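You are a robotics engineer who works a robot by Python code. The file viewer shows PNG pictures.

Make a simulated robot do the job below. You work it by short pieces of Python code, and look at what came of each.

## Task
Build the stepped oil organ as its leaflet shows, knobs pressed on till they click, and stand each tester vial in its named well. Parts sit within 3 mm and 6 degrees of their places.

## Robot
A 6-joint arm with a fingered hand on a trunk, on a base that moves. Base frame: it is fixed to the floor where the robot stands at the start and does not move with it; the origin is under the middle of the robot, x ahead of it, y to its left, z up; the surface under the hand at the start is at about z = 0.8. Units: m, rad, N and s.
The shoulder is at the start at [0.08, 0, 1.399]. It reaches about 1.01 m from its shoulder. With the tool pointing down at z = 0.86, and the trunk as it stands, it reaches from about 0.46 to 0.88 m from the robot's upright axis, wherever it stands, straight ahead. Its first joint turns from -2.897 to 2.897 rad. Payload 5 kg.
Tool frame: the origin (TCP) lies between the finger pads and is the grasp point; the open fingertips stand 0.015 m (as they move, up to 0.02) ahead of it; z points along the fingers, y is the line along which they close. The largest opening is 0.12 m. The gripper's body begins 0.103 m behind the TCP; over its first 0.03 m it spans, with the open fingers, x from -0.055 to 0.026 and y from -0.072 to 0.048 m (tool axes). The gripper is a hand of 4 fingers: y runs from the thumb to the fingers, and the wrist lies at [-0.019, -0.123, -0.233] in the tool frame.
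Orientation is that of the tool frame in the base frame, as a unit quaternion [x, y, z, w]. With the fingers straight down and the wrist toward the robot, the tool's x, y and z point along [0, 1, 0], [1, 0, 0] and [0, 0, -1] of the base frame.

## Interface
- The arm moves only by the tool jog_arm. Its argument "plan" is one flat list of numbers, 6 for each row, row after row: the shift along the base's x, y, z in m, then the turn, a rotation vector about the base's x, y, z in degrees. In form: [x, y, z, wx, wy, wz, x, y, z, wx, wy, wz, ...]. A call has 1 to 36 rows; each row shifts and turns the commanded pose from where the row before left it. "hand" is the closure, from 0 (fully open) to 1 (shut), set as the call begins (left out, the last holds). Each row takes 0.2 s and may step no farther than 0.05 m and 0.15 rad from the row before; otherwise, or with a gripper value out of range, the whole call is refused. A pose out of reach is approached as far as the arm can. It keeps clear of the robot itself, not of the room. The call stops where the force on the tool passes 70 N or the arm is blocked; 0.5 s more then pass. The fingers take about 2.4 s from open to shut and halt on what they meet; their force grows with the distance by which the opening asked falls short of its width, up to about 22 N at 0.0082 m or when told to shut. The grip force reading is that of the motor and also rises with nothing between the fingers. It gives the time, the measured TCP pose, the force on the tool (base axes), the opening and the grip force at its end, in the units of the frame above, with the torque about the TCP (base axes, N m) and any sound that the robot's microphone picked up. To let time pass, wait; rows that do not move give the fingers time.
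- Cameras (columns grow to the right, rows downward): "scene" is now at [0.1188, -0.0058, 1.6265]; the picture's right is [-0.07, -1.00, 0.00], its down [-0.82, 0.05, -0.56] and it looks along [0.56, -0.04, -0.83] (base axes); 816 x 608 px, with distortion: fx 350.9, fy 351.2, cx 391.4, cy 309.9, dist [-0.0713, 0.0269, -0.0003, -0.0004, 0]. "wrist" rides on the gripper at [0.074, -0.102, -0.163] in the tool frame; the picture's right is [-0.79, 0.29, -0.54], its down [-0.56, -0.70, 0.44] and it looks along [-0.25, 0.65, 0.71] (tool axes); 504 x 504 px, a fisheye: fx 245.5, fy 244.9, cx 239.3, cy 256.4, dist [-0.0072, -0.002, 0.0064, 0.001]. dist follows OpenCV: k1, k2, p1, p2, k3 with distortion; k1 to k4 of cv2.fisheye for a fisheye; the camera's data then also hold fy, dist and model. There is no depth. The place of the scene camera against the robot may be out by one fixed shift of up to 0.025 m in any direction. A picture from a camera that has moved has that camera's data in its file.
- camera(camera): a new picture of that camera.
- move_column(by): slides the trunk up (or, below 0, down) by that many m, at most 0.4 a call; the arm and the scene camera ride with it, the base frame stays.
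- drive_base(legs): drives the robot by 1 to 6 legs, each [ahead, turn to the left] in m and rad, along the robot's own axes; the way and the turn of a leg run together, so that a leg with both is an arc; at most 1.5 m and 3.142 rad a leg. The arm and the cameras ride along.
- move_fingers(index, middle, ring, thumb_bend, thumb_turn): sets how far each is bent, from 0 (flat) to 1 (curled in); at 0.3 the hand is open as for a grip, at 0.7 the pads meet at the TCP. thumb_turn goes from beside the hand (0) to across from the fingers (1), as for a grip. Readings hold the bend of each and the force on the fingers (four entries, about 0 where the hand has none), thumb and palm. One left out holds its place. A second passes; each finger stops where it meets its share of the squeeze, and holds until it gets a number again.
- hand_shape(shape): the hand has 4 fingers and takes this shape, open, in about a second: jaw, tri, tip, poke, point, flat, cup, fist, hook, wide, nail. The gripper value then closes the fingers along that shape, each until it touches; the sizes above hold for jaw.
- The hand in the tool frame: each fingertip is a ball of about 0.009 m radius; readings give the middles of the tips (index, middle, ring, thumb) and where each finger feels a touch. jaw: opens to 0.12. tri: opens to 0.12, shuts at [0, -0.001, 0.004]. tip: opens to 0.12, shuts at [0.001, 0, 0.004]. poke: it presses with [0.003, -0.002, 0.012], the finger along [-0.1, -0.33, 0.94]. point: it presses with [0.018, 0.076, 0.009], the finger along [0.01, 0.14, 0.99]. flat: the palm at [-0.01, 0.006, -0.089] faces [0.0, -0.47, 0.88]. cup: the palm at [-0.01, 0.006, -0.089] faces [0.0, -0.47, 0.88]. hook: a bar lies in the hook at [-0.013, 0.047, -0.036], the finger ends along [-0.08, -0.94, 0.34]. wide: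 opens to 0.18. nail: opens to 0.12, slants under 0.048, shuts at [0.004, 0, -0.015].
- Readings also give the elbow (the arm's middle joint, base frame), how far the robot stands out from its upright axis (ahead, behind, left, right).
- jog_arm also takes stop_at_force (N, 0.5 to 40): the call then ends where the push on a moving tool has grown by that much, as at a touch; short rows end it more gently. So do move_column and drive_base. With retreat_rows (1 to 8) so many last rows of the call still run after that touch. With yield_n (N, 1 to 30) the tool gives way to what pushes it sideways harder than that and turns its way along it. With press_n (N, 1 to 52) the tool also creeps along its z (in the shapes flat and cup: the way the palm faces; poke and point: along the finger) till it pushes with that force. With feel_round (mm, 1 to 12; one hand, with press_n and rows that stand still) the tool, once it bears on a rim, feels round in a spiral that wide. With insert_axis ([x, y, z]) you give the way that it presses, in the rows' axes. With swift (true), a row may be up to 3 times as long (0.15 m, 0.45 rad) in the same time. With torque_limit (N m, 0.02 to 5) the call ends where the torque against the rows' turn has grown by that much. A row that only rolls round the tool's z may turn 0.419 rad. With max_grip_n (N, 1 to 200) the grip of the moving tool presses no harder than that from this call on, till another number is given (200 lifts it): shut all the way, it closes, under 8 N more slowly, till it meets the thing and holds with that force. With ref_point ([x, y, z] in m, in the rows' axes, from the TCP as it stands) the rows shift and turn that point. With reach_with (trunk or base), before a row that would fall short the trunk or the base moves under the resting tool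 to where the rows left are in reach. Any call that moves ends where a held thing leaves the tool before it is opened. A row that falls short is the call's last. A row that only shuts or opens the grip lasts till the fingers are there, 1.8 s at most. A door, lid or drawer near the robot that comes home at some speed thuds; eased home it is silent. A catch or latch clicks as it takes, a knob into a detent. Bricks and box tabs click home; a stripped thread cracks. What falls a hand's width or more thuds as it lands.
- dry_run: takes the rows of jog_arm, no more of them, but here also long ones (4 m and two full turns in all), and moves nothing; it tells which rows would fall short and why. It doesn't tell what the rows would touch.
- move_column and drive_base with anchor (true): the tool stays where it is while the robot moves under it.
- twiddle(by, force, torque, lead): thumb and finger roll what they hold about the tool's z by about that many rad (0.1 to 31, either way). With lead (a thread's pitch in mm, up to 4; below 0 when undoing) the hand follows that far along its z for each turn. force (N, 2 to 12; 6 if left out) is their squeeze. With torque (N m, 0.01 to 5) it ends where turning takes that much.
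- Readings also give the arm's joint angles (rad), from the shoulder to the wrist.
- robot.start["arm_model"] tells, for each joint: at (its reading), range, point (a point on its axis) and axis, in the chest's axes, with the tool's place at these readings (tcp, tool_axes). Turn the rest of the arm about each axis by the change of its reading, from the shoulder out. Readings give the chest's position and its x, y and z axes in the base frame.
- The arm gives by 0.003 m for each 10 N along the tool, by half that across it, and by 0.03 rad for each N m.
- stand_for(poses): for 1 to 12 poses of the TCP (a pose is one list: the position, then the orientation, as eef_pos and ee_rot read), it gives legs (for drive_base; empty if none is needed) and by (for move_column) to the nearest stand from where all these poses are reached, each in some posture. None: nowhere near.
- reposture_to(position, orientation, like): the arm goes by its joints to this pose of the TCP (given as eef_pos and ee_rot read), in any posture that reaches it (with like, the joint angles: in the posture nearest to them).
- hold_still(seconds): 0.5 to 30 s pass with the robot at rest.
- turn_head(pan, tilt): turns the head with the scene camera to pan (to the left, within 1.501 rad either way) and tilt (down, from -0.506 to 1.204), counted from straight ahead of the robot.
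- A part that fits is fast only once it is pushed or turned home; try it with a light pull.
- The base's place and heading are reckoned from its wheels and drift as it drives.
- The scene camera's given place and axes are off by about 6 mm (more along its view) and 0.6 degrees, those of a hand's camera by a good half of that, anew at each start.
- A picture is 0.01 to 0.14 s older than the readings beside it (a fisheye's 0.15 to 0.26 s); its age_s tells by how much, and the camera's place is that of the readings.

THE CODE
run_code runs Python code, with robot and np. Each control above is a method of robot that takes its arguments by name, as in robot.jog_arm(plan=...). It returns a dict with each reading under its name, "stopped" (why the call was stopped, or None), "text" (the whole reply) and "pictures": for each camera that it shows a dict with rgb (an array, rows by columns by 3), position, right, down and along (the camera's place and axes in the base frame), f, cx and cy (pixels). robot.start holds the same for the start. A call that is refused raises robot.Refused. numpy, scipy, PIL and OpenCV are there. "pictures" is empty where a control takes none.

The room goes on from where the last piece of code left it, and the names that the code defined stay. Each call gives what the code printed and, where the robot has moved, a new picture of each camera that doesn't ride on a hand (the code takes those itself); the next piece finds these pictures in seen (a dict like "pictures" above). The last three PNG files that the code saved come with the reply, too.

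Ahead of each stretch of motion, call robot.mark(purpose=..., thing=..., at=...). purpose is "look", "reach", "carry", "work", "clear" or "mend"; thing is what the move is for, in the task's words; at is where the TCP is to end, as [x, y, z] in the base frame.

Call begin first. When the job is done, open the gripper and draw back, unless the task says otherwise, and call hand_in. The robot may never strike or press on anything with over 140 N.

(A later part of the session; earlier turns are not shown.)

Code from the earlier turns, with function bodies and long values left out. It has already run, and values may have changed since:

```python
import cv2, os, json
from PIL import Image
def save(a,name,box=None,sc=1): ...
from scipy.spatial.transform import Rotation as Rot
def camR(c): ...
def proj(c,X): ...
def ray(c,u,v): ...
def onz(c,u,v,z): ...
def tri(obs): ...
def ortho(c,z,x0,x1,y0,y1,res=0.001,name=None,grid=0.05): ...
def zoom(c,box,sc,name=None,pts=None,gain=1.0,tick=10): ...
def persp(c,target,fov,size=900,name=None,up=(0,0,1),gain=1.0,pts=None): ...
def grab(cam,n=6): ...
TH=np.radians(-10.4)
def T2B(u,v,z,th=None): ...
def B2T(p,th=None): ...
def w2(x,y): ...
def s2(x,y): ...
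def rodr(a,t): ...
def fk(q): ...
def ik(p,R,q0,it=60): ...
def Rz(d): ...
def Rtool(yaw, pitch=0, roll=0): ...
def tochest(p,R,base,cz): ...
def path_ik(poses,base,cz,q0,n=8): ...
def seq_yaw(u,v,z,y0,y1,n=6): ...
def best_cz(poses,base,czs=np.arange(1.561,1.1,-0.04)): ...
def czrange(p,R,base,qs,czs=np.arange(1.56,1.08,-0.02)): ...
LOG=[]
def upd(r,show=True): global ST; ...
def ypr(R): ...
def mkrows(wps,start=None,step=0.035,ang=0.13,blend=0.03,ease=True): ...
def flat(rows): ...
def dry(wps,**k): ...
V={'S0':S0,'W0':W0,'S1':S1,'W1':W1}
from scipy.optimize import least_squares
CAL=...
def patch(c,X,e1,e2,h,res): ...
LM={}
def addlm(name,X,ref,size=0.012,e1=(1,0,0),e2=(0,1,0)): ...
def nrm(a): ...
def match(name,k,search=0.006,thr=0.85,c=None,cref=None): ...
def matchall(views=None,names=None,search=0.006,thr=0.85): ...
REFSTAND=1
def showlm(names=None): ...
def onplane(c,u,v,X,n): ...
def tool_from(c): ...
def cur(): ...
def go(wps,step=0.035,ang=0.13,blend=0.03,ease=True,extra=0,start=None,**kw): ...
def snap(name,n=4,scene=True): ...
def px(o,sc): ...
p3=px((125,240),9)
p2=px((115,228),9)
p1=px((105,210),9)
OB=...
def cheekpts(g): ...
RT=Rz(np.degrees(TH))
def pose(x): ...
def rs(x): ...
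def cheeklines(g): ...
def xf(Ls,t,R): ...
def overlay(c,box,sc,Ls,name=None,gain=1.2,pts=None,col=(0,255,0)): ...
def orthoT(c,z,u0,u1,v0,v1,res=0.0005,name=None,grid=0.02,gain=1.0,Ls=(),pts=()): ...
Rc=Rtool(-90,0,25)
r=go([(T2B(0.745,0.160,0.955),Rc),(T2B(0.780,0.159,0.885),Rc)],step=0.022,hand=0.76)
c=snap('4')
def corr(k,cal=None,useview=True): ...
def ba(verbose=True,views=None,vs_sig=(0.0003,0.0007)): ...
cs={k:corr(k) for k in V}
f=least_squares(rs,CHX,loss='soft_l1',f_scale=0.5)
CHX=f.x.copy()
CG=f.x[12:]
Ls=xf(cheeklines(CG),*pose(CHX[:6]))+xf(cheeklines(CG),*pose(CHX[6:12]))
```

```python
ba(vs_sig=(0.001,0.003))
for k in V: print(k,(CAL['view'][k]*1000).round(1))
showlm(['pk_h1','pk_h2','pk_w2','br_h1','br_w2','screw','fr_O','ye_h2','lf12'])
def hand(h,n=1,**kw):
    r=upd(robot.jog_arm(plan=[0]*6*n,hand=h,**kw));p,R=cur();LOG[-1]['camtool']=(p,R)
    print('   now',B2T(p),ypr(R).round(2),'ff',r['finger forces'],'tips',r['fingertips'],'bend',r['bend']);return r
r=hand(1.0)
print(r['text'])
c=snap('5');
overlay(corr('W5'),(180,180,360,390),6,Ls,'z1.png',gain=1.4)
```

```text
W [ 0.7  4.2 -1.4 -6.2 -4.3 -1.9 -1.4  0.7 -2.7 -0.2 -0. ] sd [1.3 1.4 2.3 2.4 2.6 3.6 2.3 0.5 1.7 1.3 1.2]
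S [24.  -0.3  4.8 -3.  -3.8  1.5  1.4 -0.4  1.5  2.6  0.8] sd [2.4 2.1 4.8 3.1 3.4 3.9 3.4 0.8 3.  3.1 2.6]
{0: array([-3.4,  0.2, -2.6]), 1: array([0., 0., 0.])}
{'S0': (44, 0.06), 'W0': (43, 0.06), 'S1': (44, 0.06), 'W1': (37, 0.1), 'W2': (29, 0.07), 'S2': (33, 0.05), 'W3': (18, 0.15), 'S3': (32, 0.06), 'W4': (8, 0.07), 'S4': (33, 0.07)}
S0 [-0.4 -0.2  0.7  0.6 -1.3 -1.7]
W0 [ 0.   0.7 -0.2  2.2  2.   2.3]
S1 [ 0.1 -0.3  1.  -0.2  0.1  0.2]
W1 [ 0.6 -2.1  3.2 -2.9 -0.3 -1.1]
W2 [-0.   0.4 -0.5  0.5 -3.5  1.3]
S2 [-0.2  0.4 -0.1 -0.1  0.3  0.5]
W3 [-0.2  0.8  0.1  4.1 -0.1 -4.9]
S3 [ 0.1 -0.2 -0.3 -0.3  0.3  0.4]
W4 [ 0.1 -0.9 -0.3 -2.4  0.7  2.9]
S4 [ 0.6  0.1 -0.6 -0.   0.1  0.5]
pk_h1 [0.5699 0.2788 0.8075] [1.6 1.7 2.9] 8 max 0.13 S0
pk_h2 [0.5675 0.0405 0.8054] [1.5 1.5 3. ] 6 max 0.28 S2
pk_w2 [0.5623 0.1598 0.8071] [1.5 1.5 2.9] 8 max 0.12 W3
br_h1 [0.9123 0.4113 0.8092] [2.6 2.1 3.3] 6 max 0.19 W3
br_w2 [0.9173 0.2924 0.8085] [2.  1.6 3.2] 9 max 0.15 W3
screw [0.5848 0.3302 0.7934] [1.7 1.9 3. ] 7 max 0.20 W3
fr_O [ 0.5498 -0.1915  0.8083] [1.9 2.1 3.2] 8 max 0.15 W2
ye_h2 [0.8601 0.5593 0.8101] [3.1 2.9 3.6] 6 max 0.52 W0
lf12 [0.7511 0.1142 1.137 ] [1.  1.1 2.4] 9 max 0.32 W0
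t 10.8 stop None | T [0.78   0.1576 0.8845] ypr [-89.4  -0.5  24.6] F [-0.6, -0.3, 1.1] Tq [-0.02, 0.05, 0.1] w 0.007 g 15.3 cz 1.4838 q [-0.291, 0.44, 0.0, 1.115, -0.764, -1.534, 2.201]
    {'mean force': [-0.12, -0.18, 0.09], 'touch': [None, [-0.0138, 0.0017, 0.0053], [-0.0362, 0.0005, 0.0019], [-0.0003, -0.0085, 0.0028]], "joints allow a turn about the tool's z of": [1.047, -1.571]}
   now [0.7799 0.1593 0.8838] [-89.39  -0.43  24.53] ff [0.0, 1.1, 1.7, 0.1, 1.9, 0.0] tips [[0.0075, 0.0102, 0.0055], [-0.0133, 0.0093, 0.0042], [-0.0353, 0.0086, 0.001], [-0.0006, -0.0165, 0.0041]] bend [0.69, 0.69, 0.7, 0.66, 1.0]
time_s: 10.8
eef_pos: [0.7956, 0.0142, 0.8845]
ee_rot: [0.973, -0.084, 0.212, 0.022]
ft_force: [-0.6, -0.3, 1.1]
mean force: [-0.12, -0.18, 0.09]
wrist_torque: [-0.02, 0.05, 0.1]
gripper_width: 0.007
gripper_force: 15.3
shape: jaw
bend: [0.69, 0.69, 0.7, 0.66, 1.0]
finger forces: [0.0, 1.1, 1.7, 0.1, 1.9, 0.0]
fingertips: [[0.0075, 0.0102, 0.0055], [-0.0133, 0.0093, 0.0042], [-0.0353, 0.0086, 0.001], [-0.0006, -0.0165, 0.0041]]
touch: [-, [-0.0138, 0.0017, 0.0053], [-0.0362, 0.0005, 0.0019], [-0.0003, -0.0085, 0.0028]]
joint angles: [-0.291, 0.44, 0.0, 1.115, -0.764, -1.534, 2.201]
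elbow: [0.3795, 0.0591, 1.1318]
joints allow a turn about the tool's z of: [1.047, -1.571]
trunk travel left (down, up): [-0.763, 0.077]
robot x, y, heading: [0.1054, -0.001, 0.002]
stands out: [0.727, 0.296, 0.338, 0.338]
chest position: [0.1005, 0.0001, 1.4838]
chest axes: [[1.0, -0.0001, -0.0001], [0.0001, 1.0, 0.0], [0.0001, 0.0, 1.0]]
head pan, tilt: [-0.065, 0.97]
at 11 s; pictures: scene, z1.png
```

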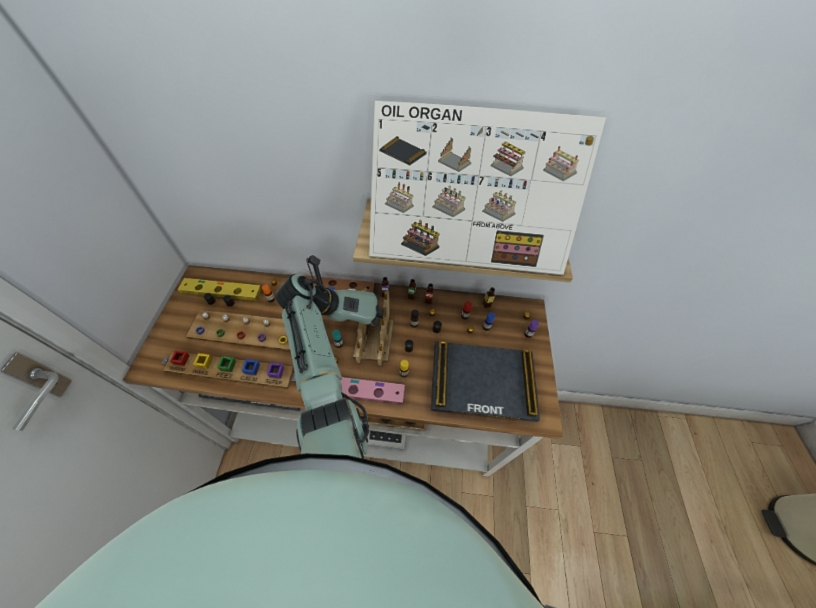

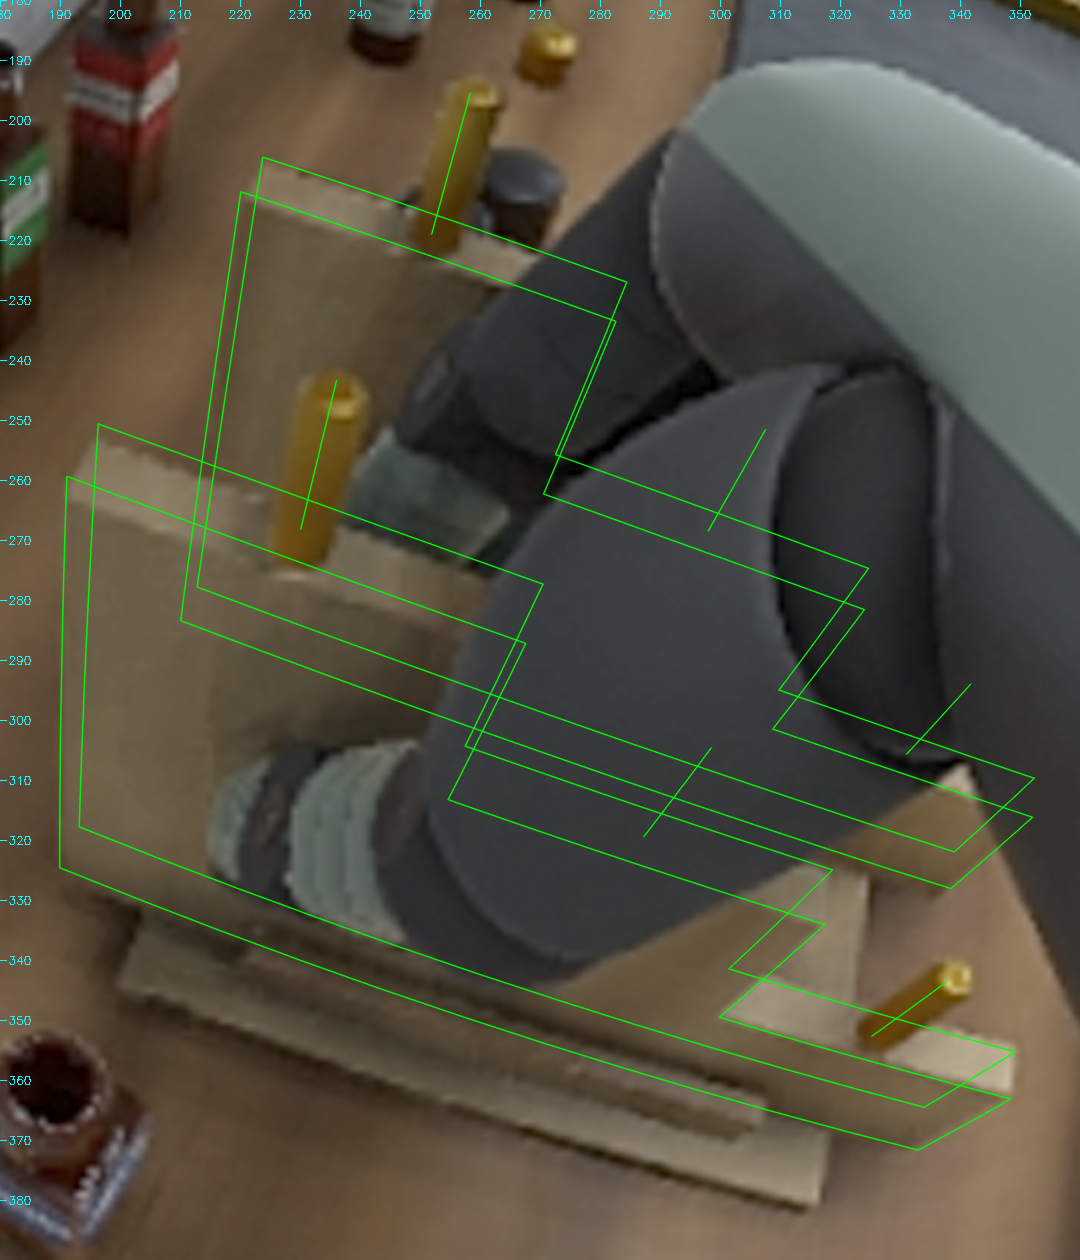

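```python
robot.mark(purpose='carry',thing='left stepped side cheek to the right rail',at=list(T2B(0.682,-0.312,0.895)))
p,R=cur()
rows=np.array([[0,0,0,0,0,0],[0,0,0,0,0,0],[0,0,0.003,0,0,0],[0,0,0.006,0,0,0],[0,0,0.009,0,0,0],[0,0,0.009,0,0,0],[0,0,0.005,0,0,0]])
r=upd(robot.jog_arm(plan=flat(rows),hand=1.0));print(r['finger forces'],r['fingertips'],r.get('touch'))
c=snap('6');
overlay(corr('W6'),(170,170,380,400),5,[],'z1.png',gain=1.4)
zoom(V['S6'],(300,270,420,380),9,'z2.png',gain=1.3)
```

```text
t 12.6 stop None | T [0.78   0.159  0.9176] ypr [-89.5  -0.4  24.6] F [-0.1, -0.5, -1.5] Tq [0.0, -0.07, 0.0] w 0.0037 g 21.9 cz 1.4838 q [-0.291, 0.431, 0.0, 1.227, -0.764, -1.607, 2.131]
    {'touch': [[0.0079, 0.0039, 0.0055], [-0.0143, 0.0024, 0.0044], [-0.0359, 0.0025, -0.0001], [0.0001, -0.0065, 0.0028]], "joints allow a turn about the tool's z of": [1.047, -4.712]}
[13.8, 4.5, 2.0, 0.0, 20.4, 0.1] [[0.0074, 0.0097, 0.0051], [-0.0147, 0.0098, 0.0043], [-0.0363, 0.0098, 0.0003], [0.0014, -0.013, 0.0031]] [[0.0079, 0.0039, 0.0055], [-0.0143, 0.0024, 0.0044], [-0.0359, 0.0025, -0.0001], [0.0001, -0.0065, 0.0028]]
at 13 s; pictures: scene, z1.png, z2.png
```

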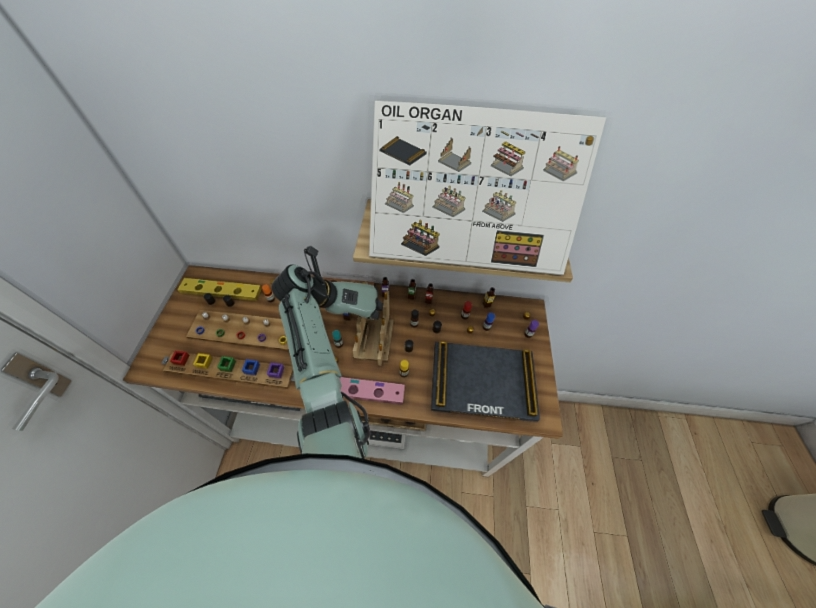

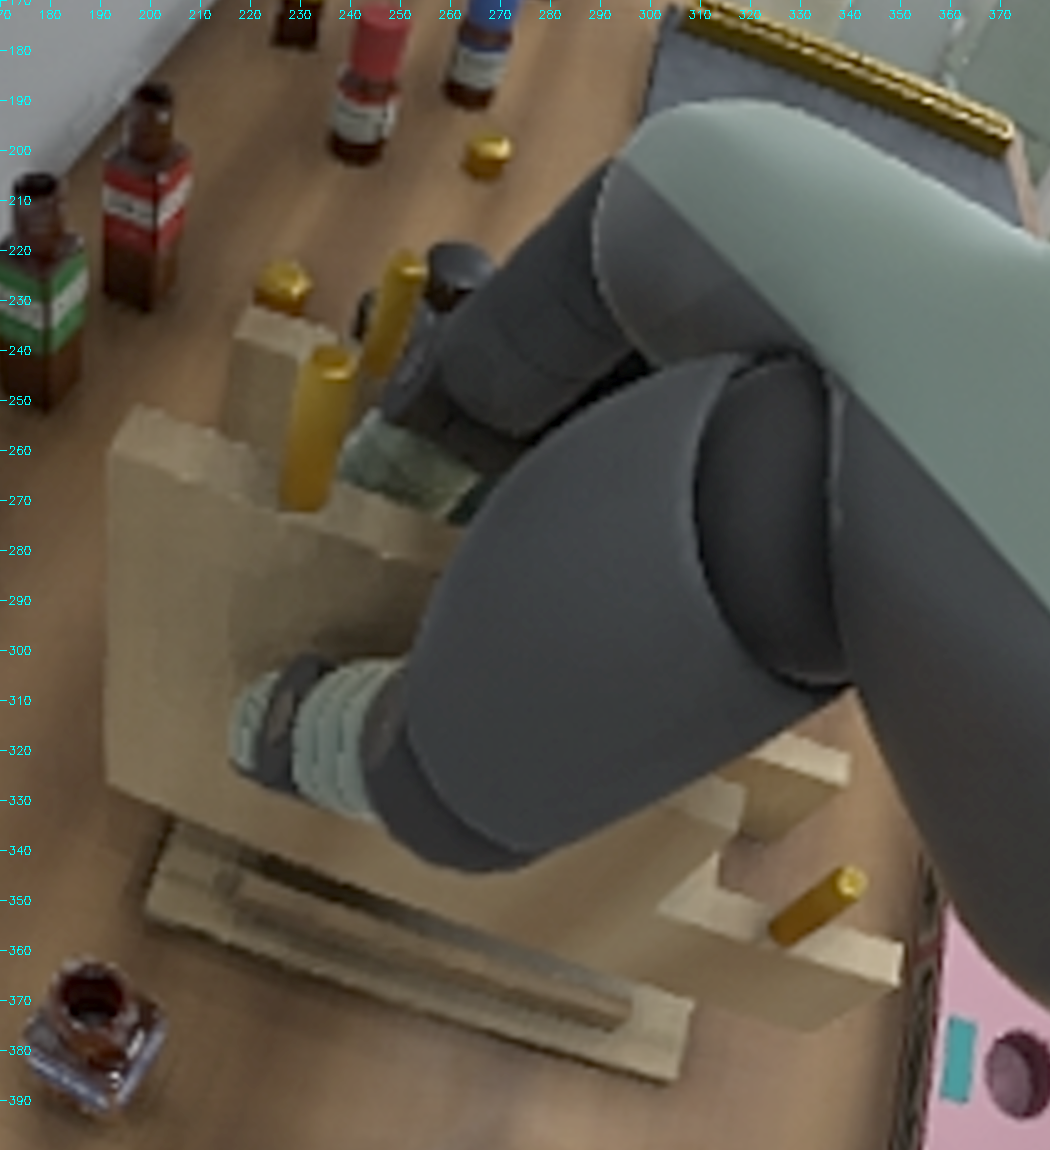

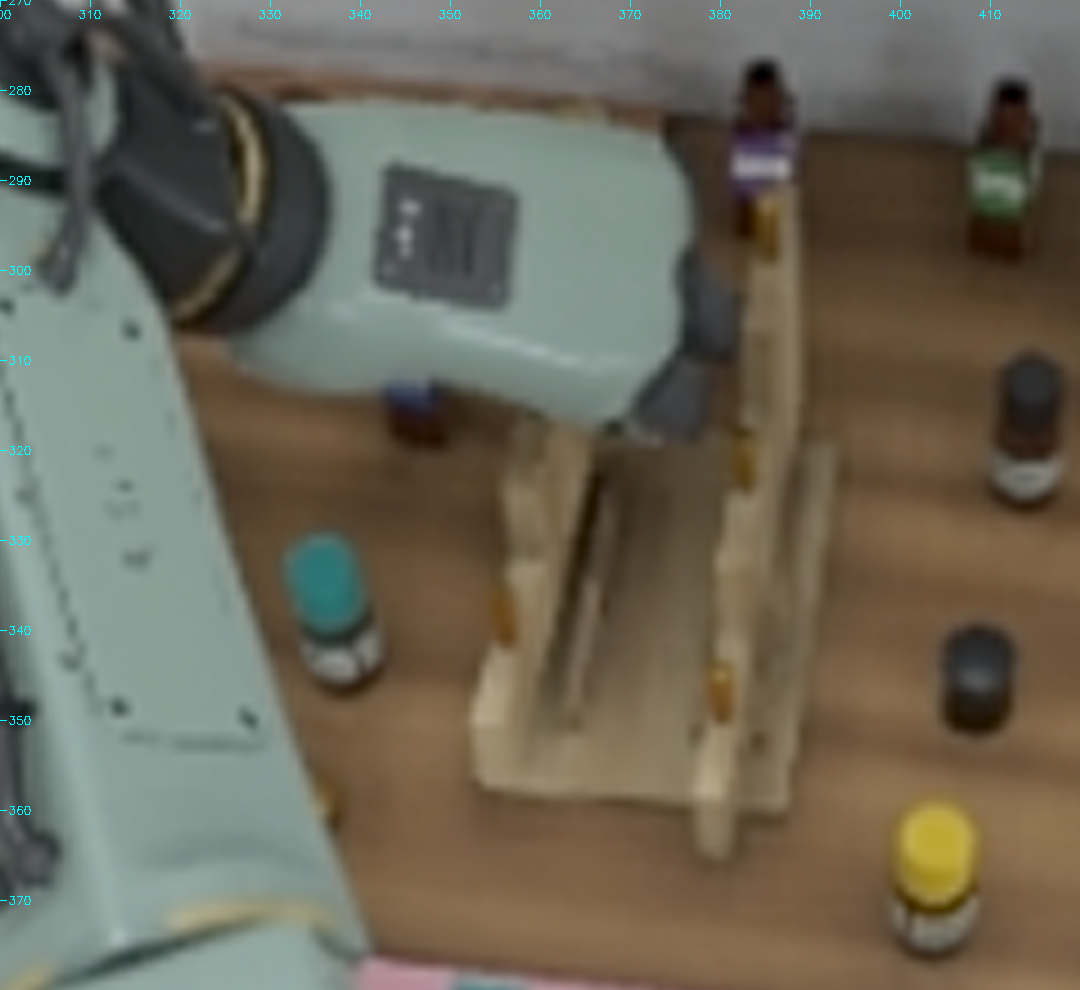

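```python
wp=[(T2B(0.70,0.159,0.965),Rc),(T2B(0.645,0.155,0.985),Rc),(T2B(0.645,0.0,0.985),Rc),(T2B(0.675,-0.22,0.96),Rc),(T2B(0.682,-0.313,0.928),Rc)]
d=dry(wp)
assert 'every row' in d['text']
r=go(wp,step=0.032);print(r['finger forces'],r['fingertips'],r.get('touch'))
c=snap('7');save(c['rgb'],'w.png',None,2)
matchall(['W5','S5','W6','S6','W7','S7'],search=0.005,thr=0.8);ba(vs_sig=(0.001,0.003))
zoom(V['S7'],(440,300,570,430),8,'z2.png',gain=1.3)
```

```text
20 every row is in reach
fingertips at the last pose, as now bent (base frame): [[0.622, -0.442, 0.926], [0.603, -0.439, 0.918], [0.582, -0.434, 0.912], [0.62, -0.418, 0.925]]
t 17.3 stop None | T [ 0.6813 -0.3131  0.9278] ypr [-90.1   0.4  25.1] F [0.4, 0.6, -0.9] Tq [0.03, -0.04, -0.03] w 0.0033 g 22.0 cz 1.4838 q [0.703, 0.173, 0.0, 1.634, -0.393, -1.152, 1.236]
    {'touch': [[0.0075, 0.0044, 0.0044], [-0.0141, 0.0032, 0.0043], [-0.035, 0.0012, 0.0005], [-0.0008, -0.006, 0.0025]], "joints allow a turn about the tool's z of": [2.094, -3.665]}
   now [ 0.6812 -0.313   0.9275] [-90.16   0.36  25.07] err mm [-0.8 -0.  -0.5] rows 21
[14.4, 3.6, 2.1, 0.1, 20.0, 0.1] [[0.0057, 0.0091, 0.0047], [-0.0147, 0.0098, 0.0043], [-0.0367, 0.0076, 0.0012], [-0.0001, -0.0139, 0.0033]] [[0.0075, 0.0044, 0.0044], [-0.0141, 0.0032, 0.0043], [-0.035, 0.0012, 0.0005], [-0.0008, -0.006, 0.0025]]
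W [ 0.8  4.1 -0.9 -6.4 -4.1 -3.1 -1.4  0.6 -2.4  0.2 -0. ] sd [1.2 1.3 2.2 2.1 2.3 2.5 2.1 0.5 1.6 1.2 1.1]
S [24.1 -1.   7.9 -3.1 -4.4  0.2  1.8 -0.3  1.2  2.3  0.2] sd [2.  1.8 3.9 2.8 3.1 2.7 3.2 0.7 2.8 2.9 2.4]
{0: array([-2.5,  0.2, -2.4]), 1: array([0., 0., 0.])}
{'S1': (44, 0.07), 'W1': (37, 0.11), 'W2': (29, 0.06), 'S2': (33, 0.05), 'W3': (18, 0.15), 'S3': (32, 0.04), 'W4': (8, 0.06), 'S4': (33, 0.06), 'W5': (7, 0.05), 'S5': (33, 0.05), 'W6': (11, 0.06), 'S6': (31, 0.05), 'W7': (3, 0.02), 'S7': (42, 0.06)}
at 17 s; pictures: scene, w.png, z2.png
```

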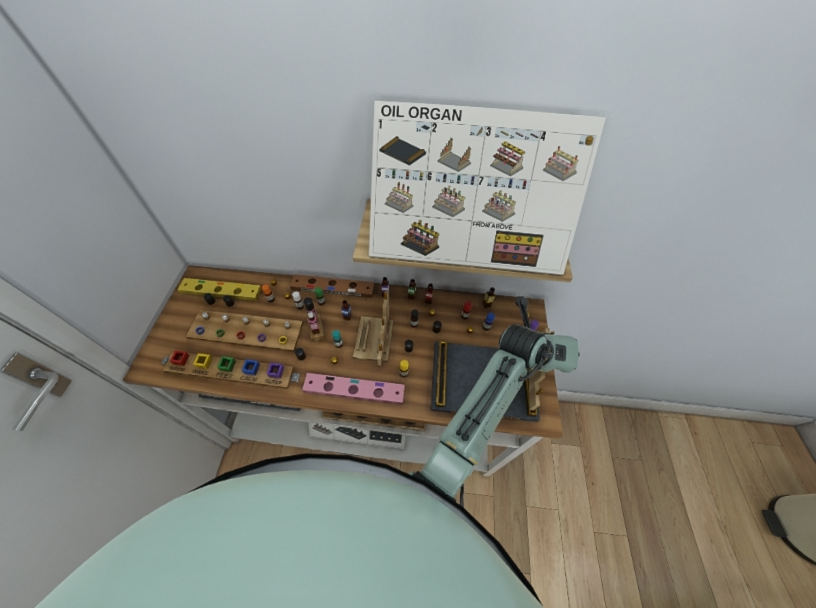

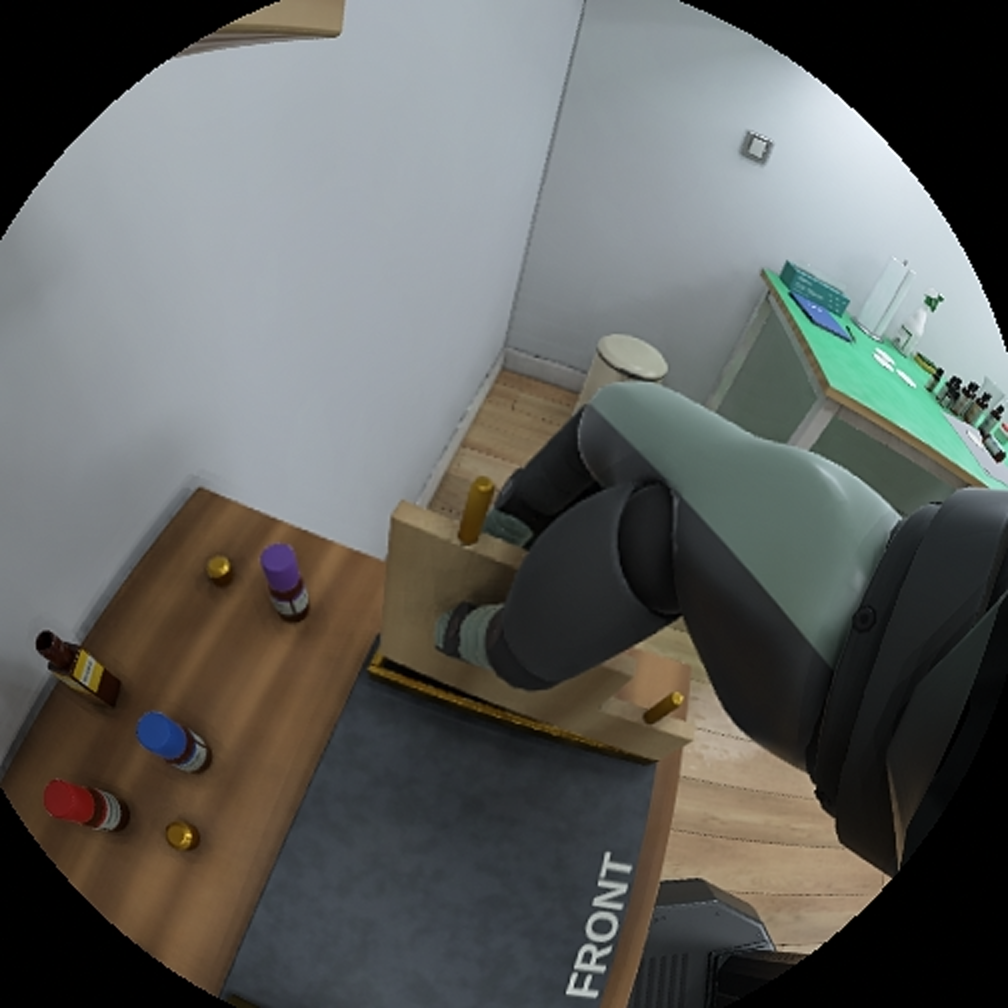

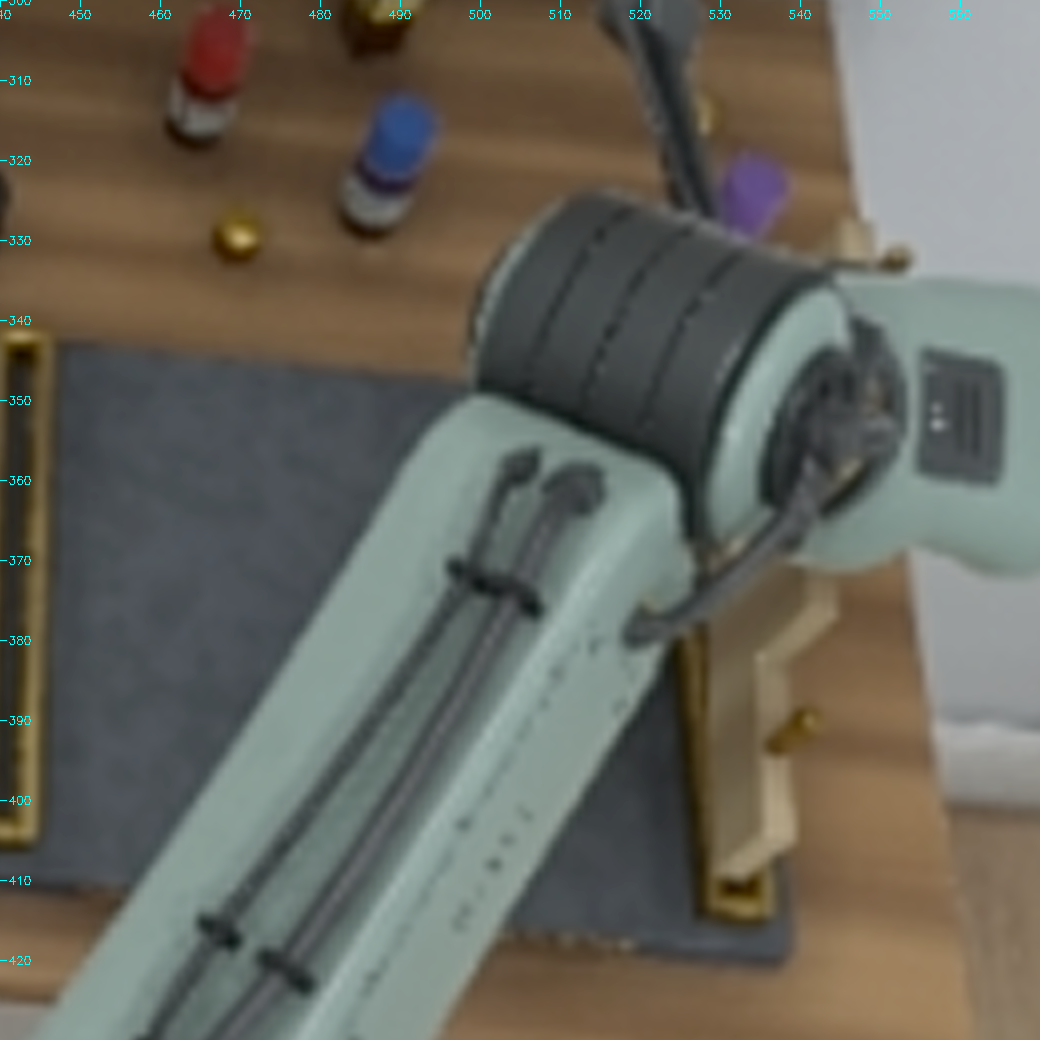

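```python
zoom(V['W7'],(175,230,275,360),10,'z1.png',gain=1.5)
zoom(V['W7'],(265,310,360,400),12,'z2.png',gain=1.5)
cs={k:corr(k) for k in V}
ims=[]
for k in ('S0','S2','S4','W0','W1','W4','W7'):
    ims.append(orthoT(cs[k],0.824,0.52,0.75,-0.34,-0.29,0.00025,gain=1.5,grid=0.01))
Image.fromarray(np.hstack(ims)).save('o1.png')
showlm(['fr_F','fr_O','fr_T'])
```

```text
fr_F [ 0.5495 -0.1497  0.8106] [1.2 1.3 2.7] 11 max 0.08 W2
fr_O [ 0.5508 -0.1898  0.8105] [1.3 1.3 2.7] 11 max 0.16 W2
fr_T [ 0.5508 -0.2272  0.8104] [1.3 1.4 2.7] 12 max 0.54 W4
at 17 s; pictures: z1.png, z2.png, o1.png
```

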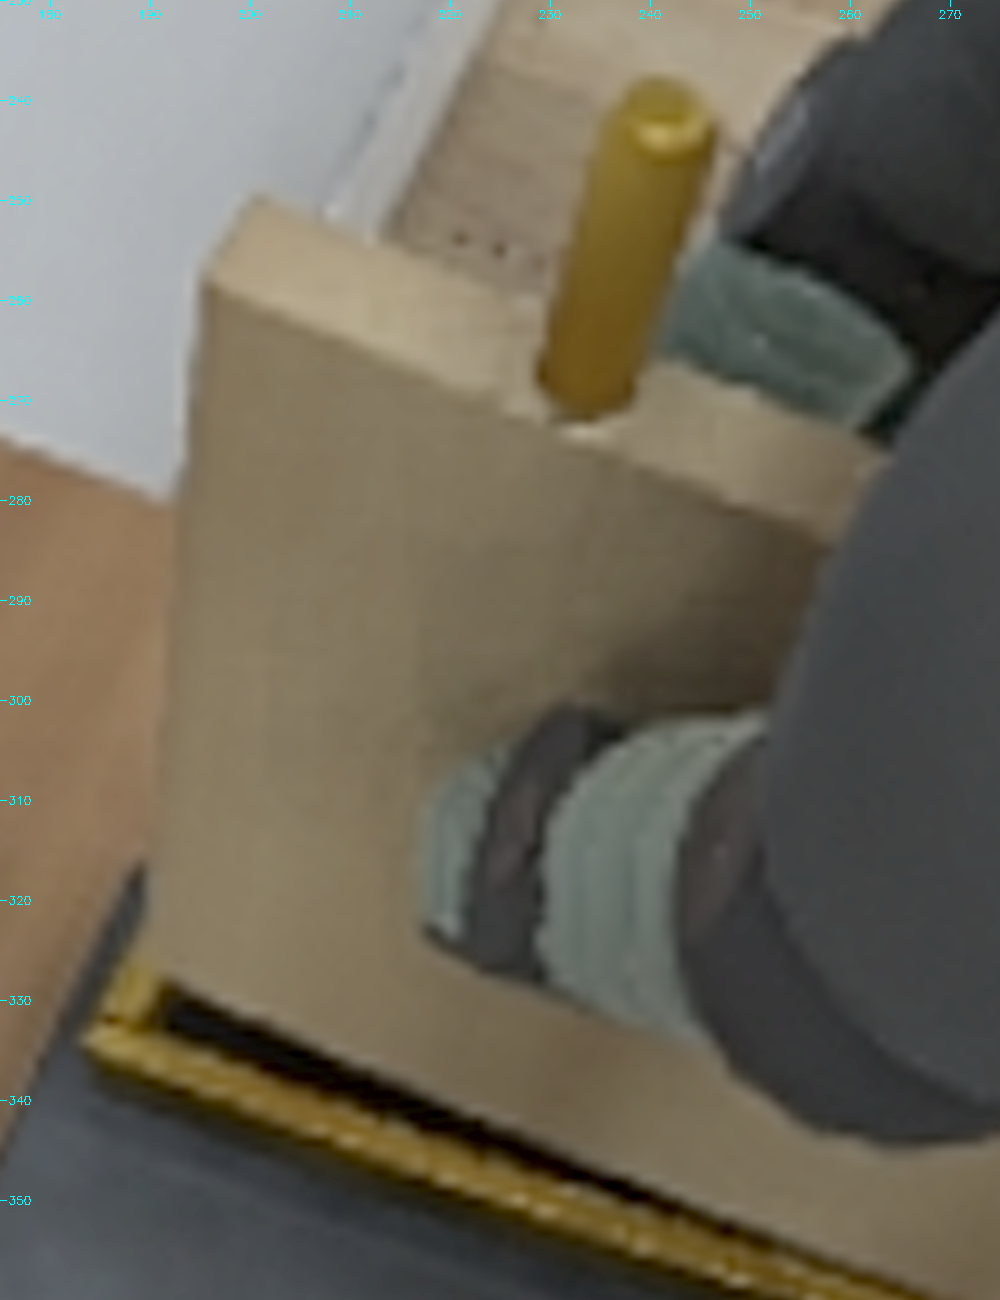

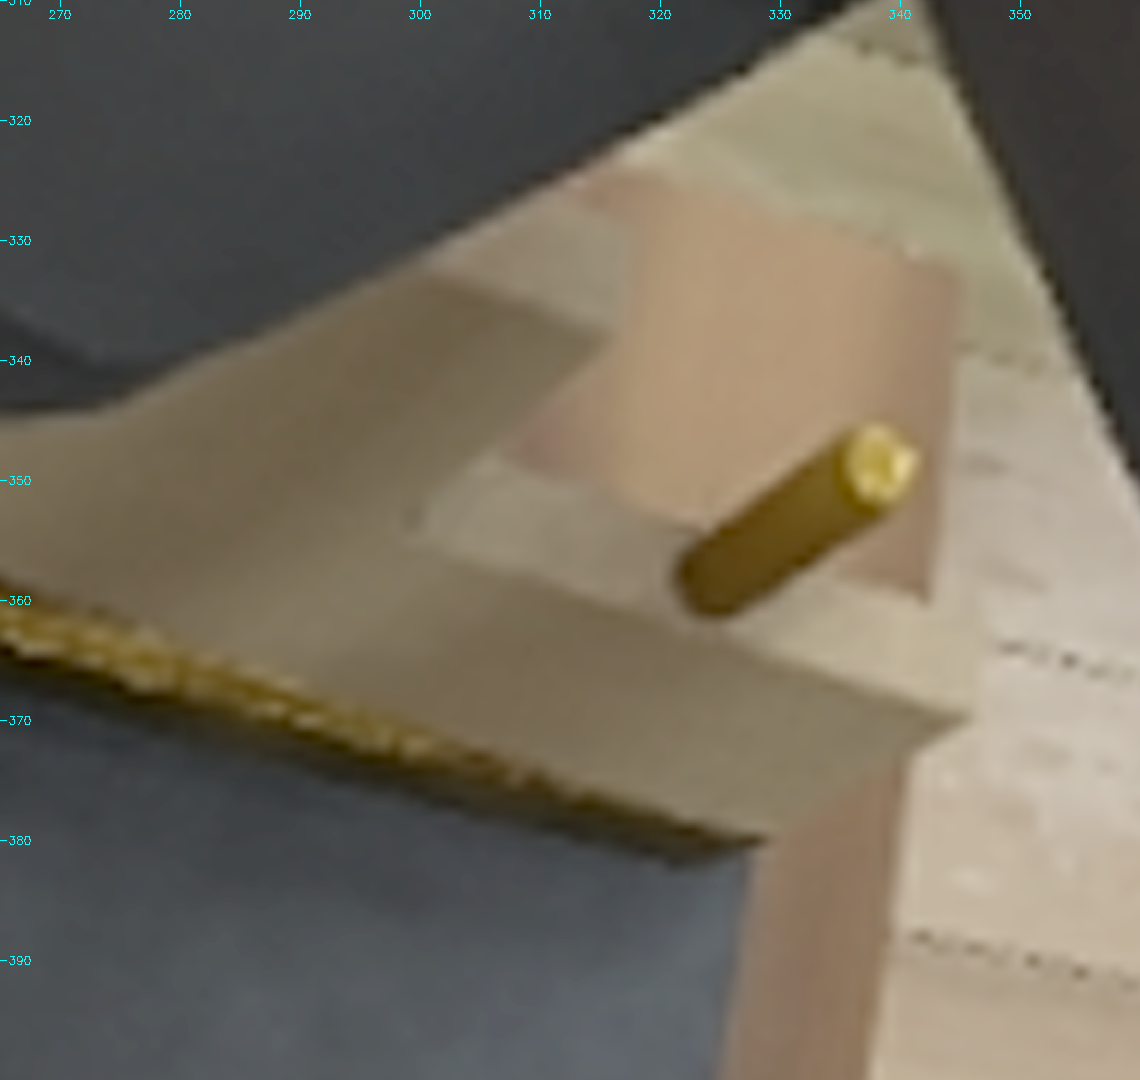

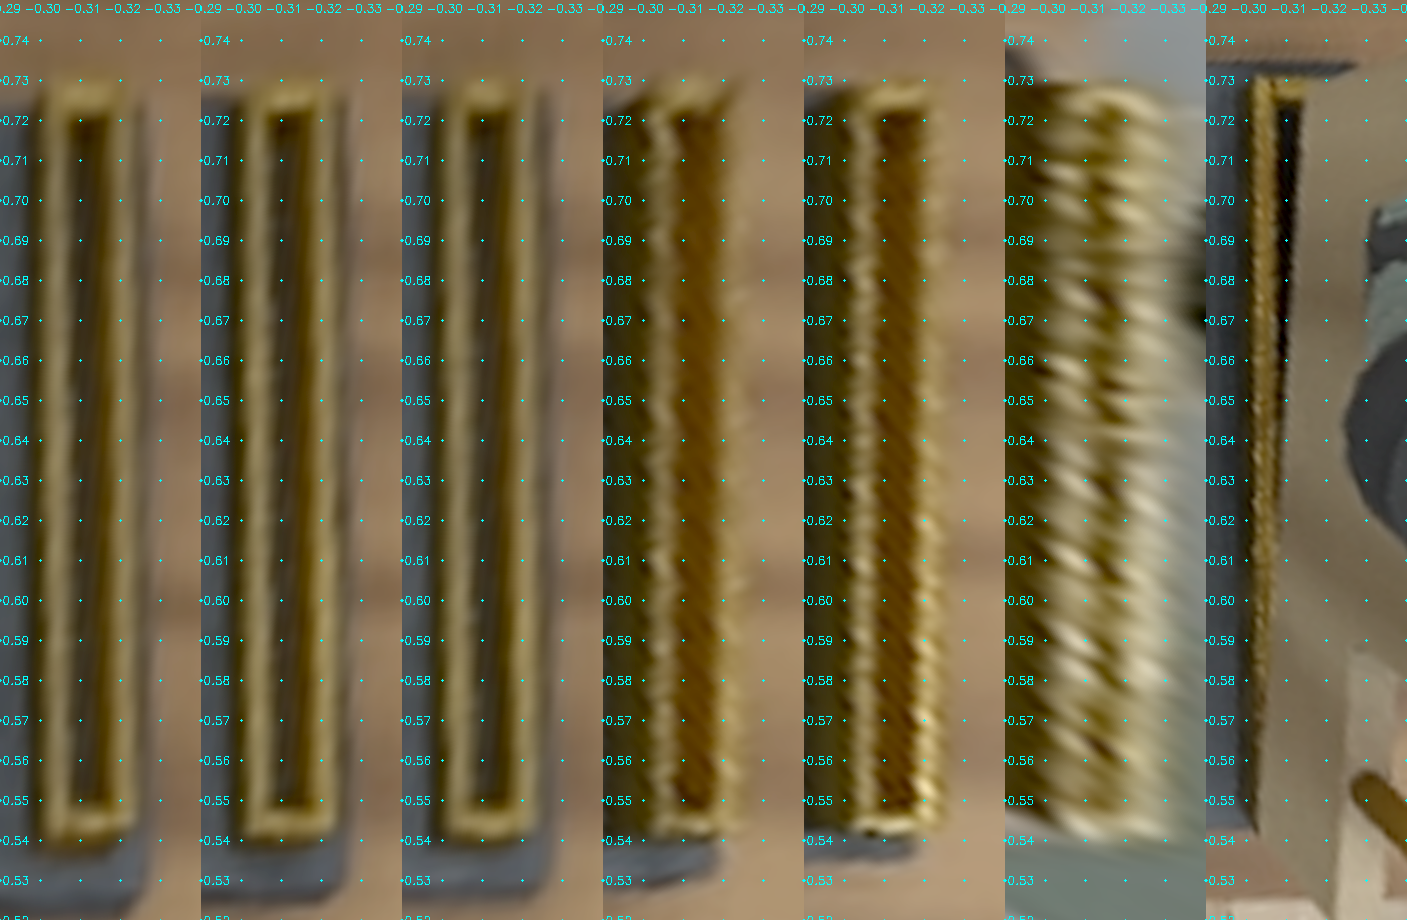

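```python
addlm('railR_b',T2B(0.726,-0.3075,0.825),'S2',0.009);addlm('railR_f',T2B(0.544,-0.3115,0.825),'S2',0.012);addlm('railL_f',T2B(0.544,-0.075,0.825),'S2',0.012);addlm('railL_b',T2B(0.726,-0.075,0.825),'S2',0.012)
LM.pop('railR_b')
for n,(u,v) in dict(cap_pur=(534.0,322.7),cap_blue=(490.7,315.3),cap_red=(467.2,304.0)).items(): pass
matchall(names=['railR_f','railL_f','railL_b'],search=0.003,thr=0.88)
for n in ['railR_f','railL_f','railL_b']: print(n,list(LM[n]['obs']))
ba(False,vs_sig=(0.001,0.003));showlm(['railR_f','railL_f','railL_b','fr_O'])
cs={k:corr(k) for k in V}
a=px((175,230),10);b=px((265,310),12);s7=px((440,300),8)
OH={'W7':dict(t3bl=a(202,278),t3br=a(252,194),p3b=a(588,385),p3t=a(660,115),b0bl=a(133,962),t2fl=b(612,340),t1bl=b(403,527),p1b=b(712,582),p1t=b(880,463),t1fl=b(972,718),b0fl=b(770,842)),
'S7':dict(p1t=s7(806,720),p1b=s7(779,745),t1fl=s7(768,850),t1fr=s7(797,840),b0fl=s7(718,882),p3t=s7(897,258))}
def rs_h(x6,g,OH):
    P=cheekpts(g);t,R=pose(x6);o=[]
    for k,d in OH.items():
        for n,uv in d.items(): o+=list(proj(cs[k],t+R@P[n])-uv)
    return np.array(o)
f=least_squares(lambda x:np.r_[rs(x[:18]),rs_h(x[18:],x[12:18],OH)],np.r_[CHX,0.635,-0.31,0.84,0,0,0],loss='soft_l1',f_scale=0.5)
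print(f.x[:6],f.x[6:12],f.x[12:18]);print('held',f.x[18:21],np.degrees(f.x[21:]),rs_h(f.x[18:],f.x[12:18],OH).round(1))
CHX=f.x[:18].copy();CG=CHX[12:];HX=f.x[18:].copy()
f2=least_squares(lambda x:rs_h(x,CG,{'W7':OH['W7']}),HX);print('wrist only',f2.x[:3],np.degrees(f2.x[3:]))
def raillines(u,v,z,yaw=0,Li=0.177,Wi=0.0115,wall=0.005):
    Ls=[]
    for L_,W_ in((Li,Wi),(Li+2*wall,Wi+2*wall)):
        c=[T2B(u,v,z)+RT@Rz(yaw)@np.array([a*L_/2,b*W_/2,0]) for a,b in((1,1),(1,-1),(-1,-1),(-1,1))]
        Ls+=[(c[i],c[(i+1)%4]) for i in range(4)]
    return Ls
Ls=xf(cheeklines(CG),*pose(HX))+raillines(0.635,-0.3115,0.825)
overlay(cs['W7'],(175,230,360,400),7,Ls,'z1.png',gain=1.5)
overlay(cs['S7'],(510,370,560,425),16,Ls,'z2.png',gain=1.5)
```

```text
railR_f ['S2', 'S0', 'S1', 'S3', 'S4', 'S5', 'S6']
railL_f ['S2', 'S0', 'S1', 'S3', 'S4', 'S5', 'S6', 'S7']
railL_b ['S2', 'S1', 'S3', 'S4', 'S5', 'S6', 'S7']
railR_f [ 0.5443 -0.3115  0.8252] [1.9 2.3 4.7] 7 max 0.08 S2
railL_f [ 0.5431 -0.0745  0.8273] [1.8 1.4 4.5] 8 max 0.15 S1
railL_b [ 0.7254 -0.0747  0.8263] [4.8 2.  8.7] 7 max 0.11 S7
fr_O [ 0.5508 -0.1897  0.8109] [1.3 1.3 2.7] 11 max 0.17 W2
[ 0.7343  0.1592  0.8031  0.006  -0.0058 -0.0037] [ 0.7341  0.098   0.8028 -0.0024 -0.005  -0.0092] [0.0588 0.0369 0.04   0.0094 0.0274 0.0003]
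held [ 0.6366 -0.307   0.8432] [ 3.9362 -1.8014 -2.5891] [-0.1 -0.1  0.3  0.3 -0.3 -0.2  0.4  0.6  0.3  0.1  0.6 -0.3 -0.2  0.1 -0.4 -0.1 -0.9 -0.   0.6 -0.2  0.3 -0.9  0.4 -0.5 -0.9  0.1 -0.9 -1.8 -0.7  0.1 -0.6
 -1.4  0.2 -0.6]
wrist only [ 0.6367 -0.3067  0.8435] [ 4.0262 -1.8011 -2.6686]
at 17 s; pictures: z1.png, z2.png
```

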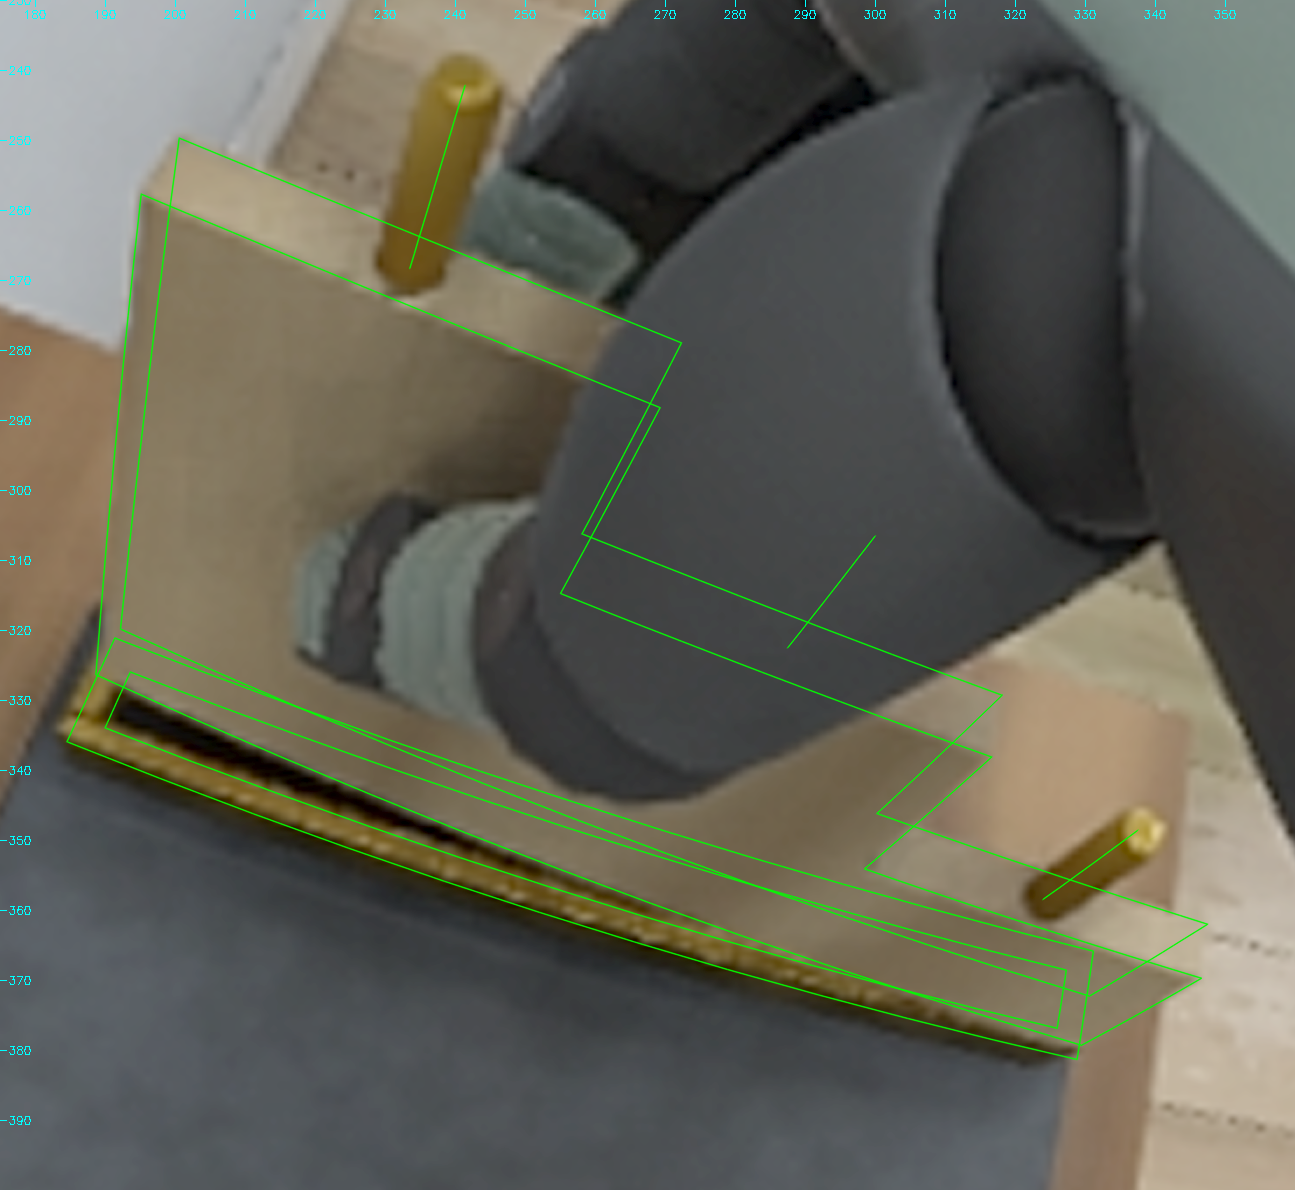

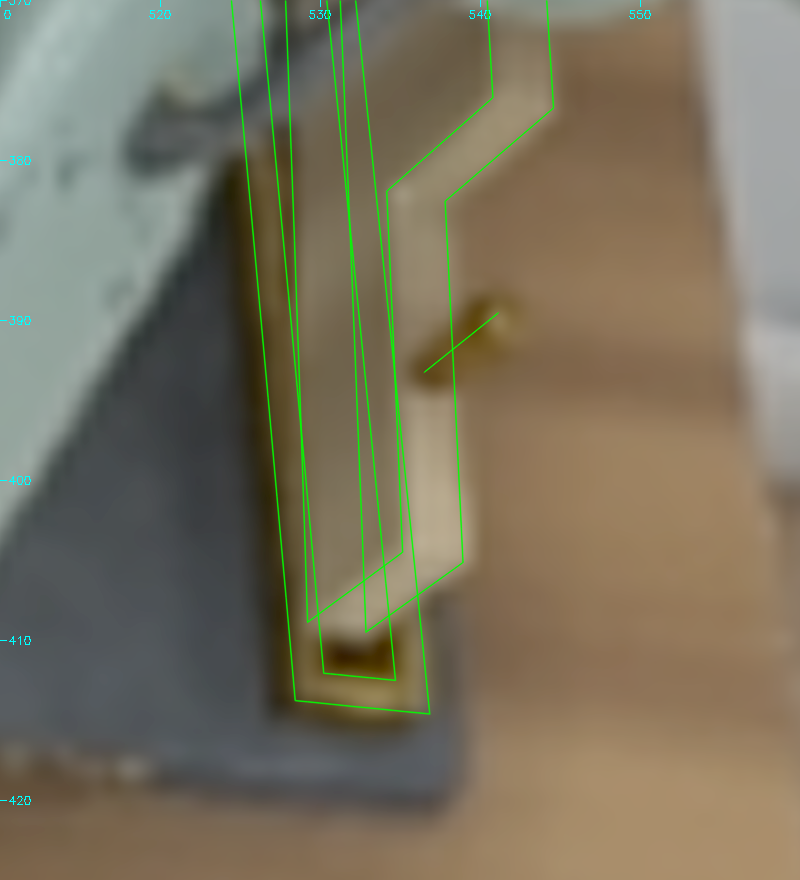

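```python
def objmove(t,R,t2,R2,tool=None):
    p,Rt=tool or cur();D=R2@R.T
    return t2+D@(p-t),D@Rt
t,R=pose(HX)
tg=objmove(t,R,T2B(0.6365,-0.3122,0.832),RT)
print(B2T(tg[0]),ypr(tg[1]))
r=go([tg],step=0.006,ang=0.03);print(r['finger forces'])
c=snap('8');matchall(['W8','S8'],search=0.004,thr=0.8);ba(False,vs_sig=(0.001,0.003))
cs={k:corr(k) for k in V}
def carry_pose(t,R,k0,k1):
    A0=camR(cs[k0]).T;A1=camR(cs[k1]).T;D=A1@A0.T
    return cs[k1]['position']+D@(t-cs[k0]['position']),D@R
t8,R8=carry_pose(t,R,'W7','W8');print(B2T(t8),Rot.from_matrix(RT.T@R8).as_rotvec(degrees=True))
Ls=xf(cheeklines(CG),t8,R8)+raillines(0.635,-0.3115,0.825)
overlay(cs['W8'],(175,230,360,400),7,Ls,'z1.png',gain=1.5)
overlay(cs['S8'],(510,370,560,425),16,Ls,'z2.png',gain=1.5)
zoom(cs['W8'],(175,230,360,400),7,'z3.png',gain=1.5)
```

```text
[ 0.6838 -0.3104  0.915 ] [-85.8394  -3.8763  23.131 ]
t 18.3 stop None | T [ 0.6863 -0.3087  0.9153] ypr [-85.8  -4.   23.2] F [0.1, 0.3, -1.9] Tq [-0.02, 0.0, 0.0] w 0.0033 g 21.7 cz 1.4838 q [0.675, 0.164, 0.0, 1.592, -0.459, -1.087, 1.23]
    {'touch': [[0.0071, 0.0041, 0.0052], [-0.0144, 0.0023, 0.0035], [-0.035, 0.0001, -0.0002], [-0.001, -0.0061, 0.0031]], "joints allow a turn about the tool's z of": [2.094, -3.665]}
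   now [ 0.686  -0.3096  0.9146] [-85.92  -3.88  23.24] err mm [ 2.2  0.8 -0.4] rows 4
[14.2, 3.6, 2.1, 0.0, 20.0, 0.0]
[ 0.6397 -0.3118  0.8316] [-0.0532 -0.1817 -0.0993]
at 18 s; pictures: scene, z1.png, z2.png, z3.png
```

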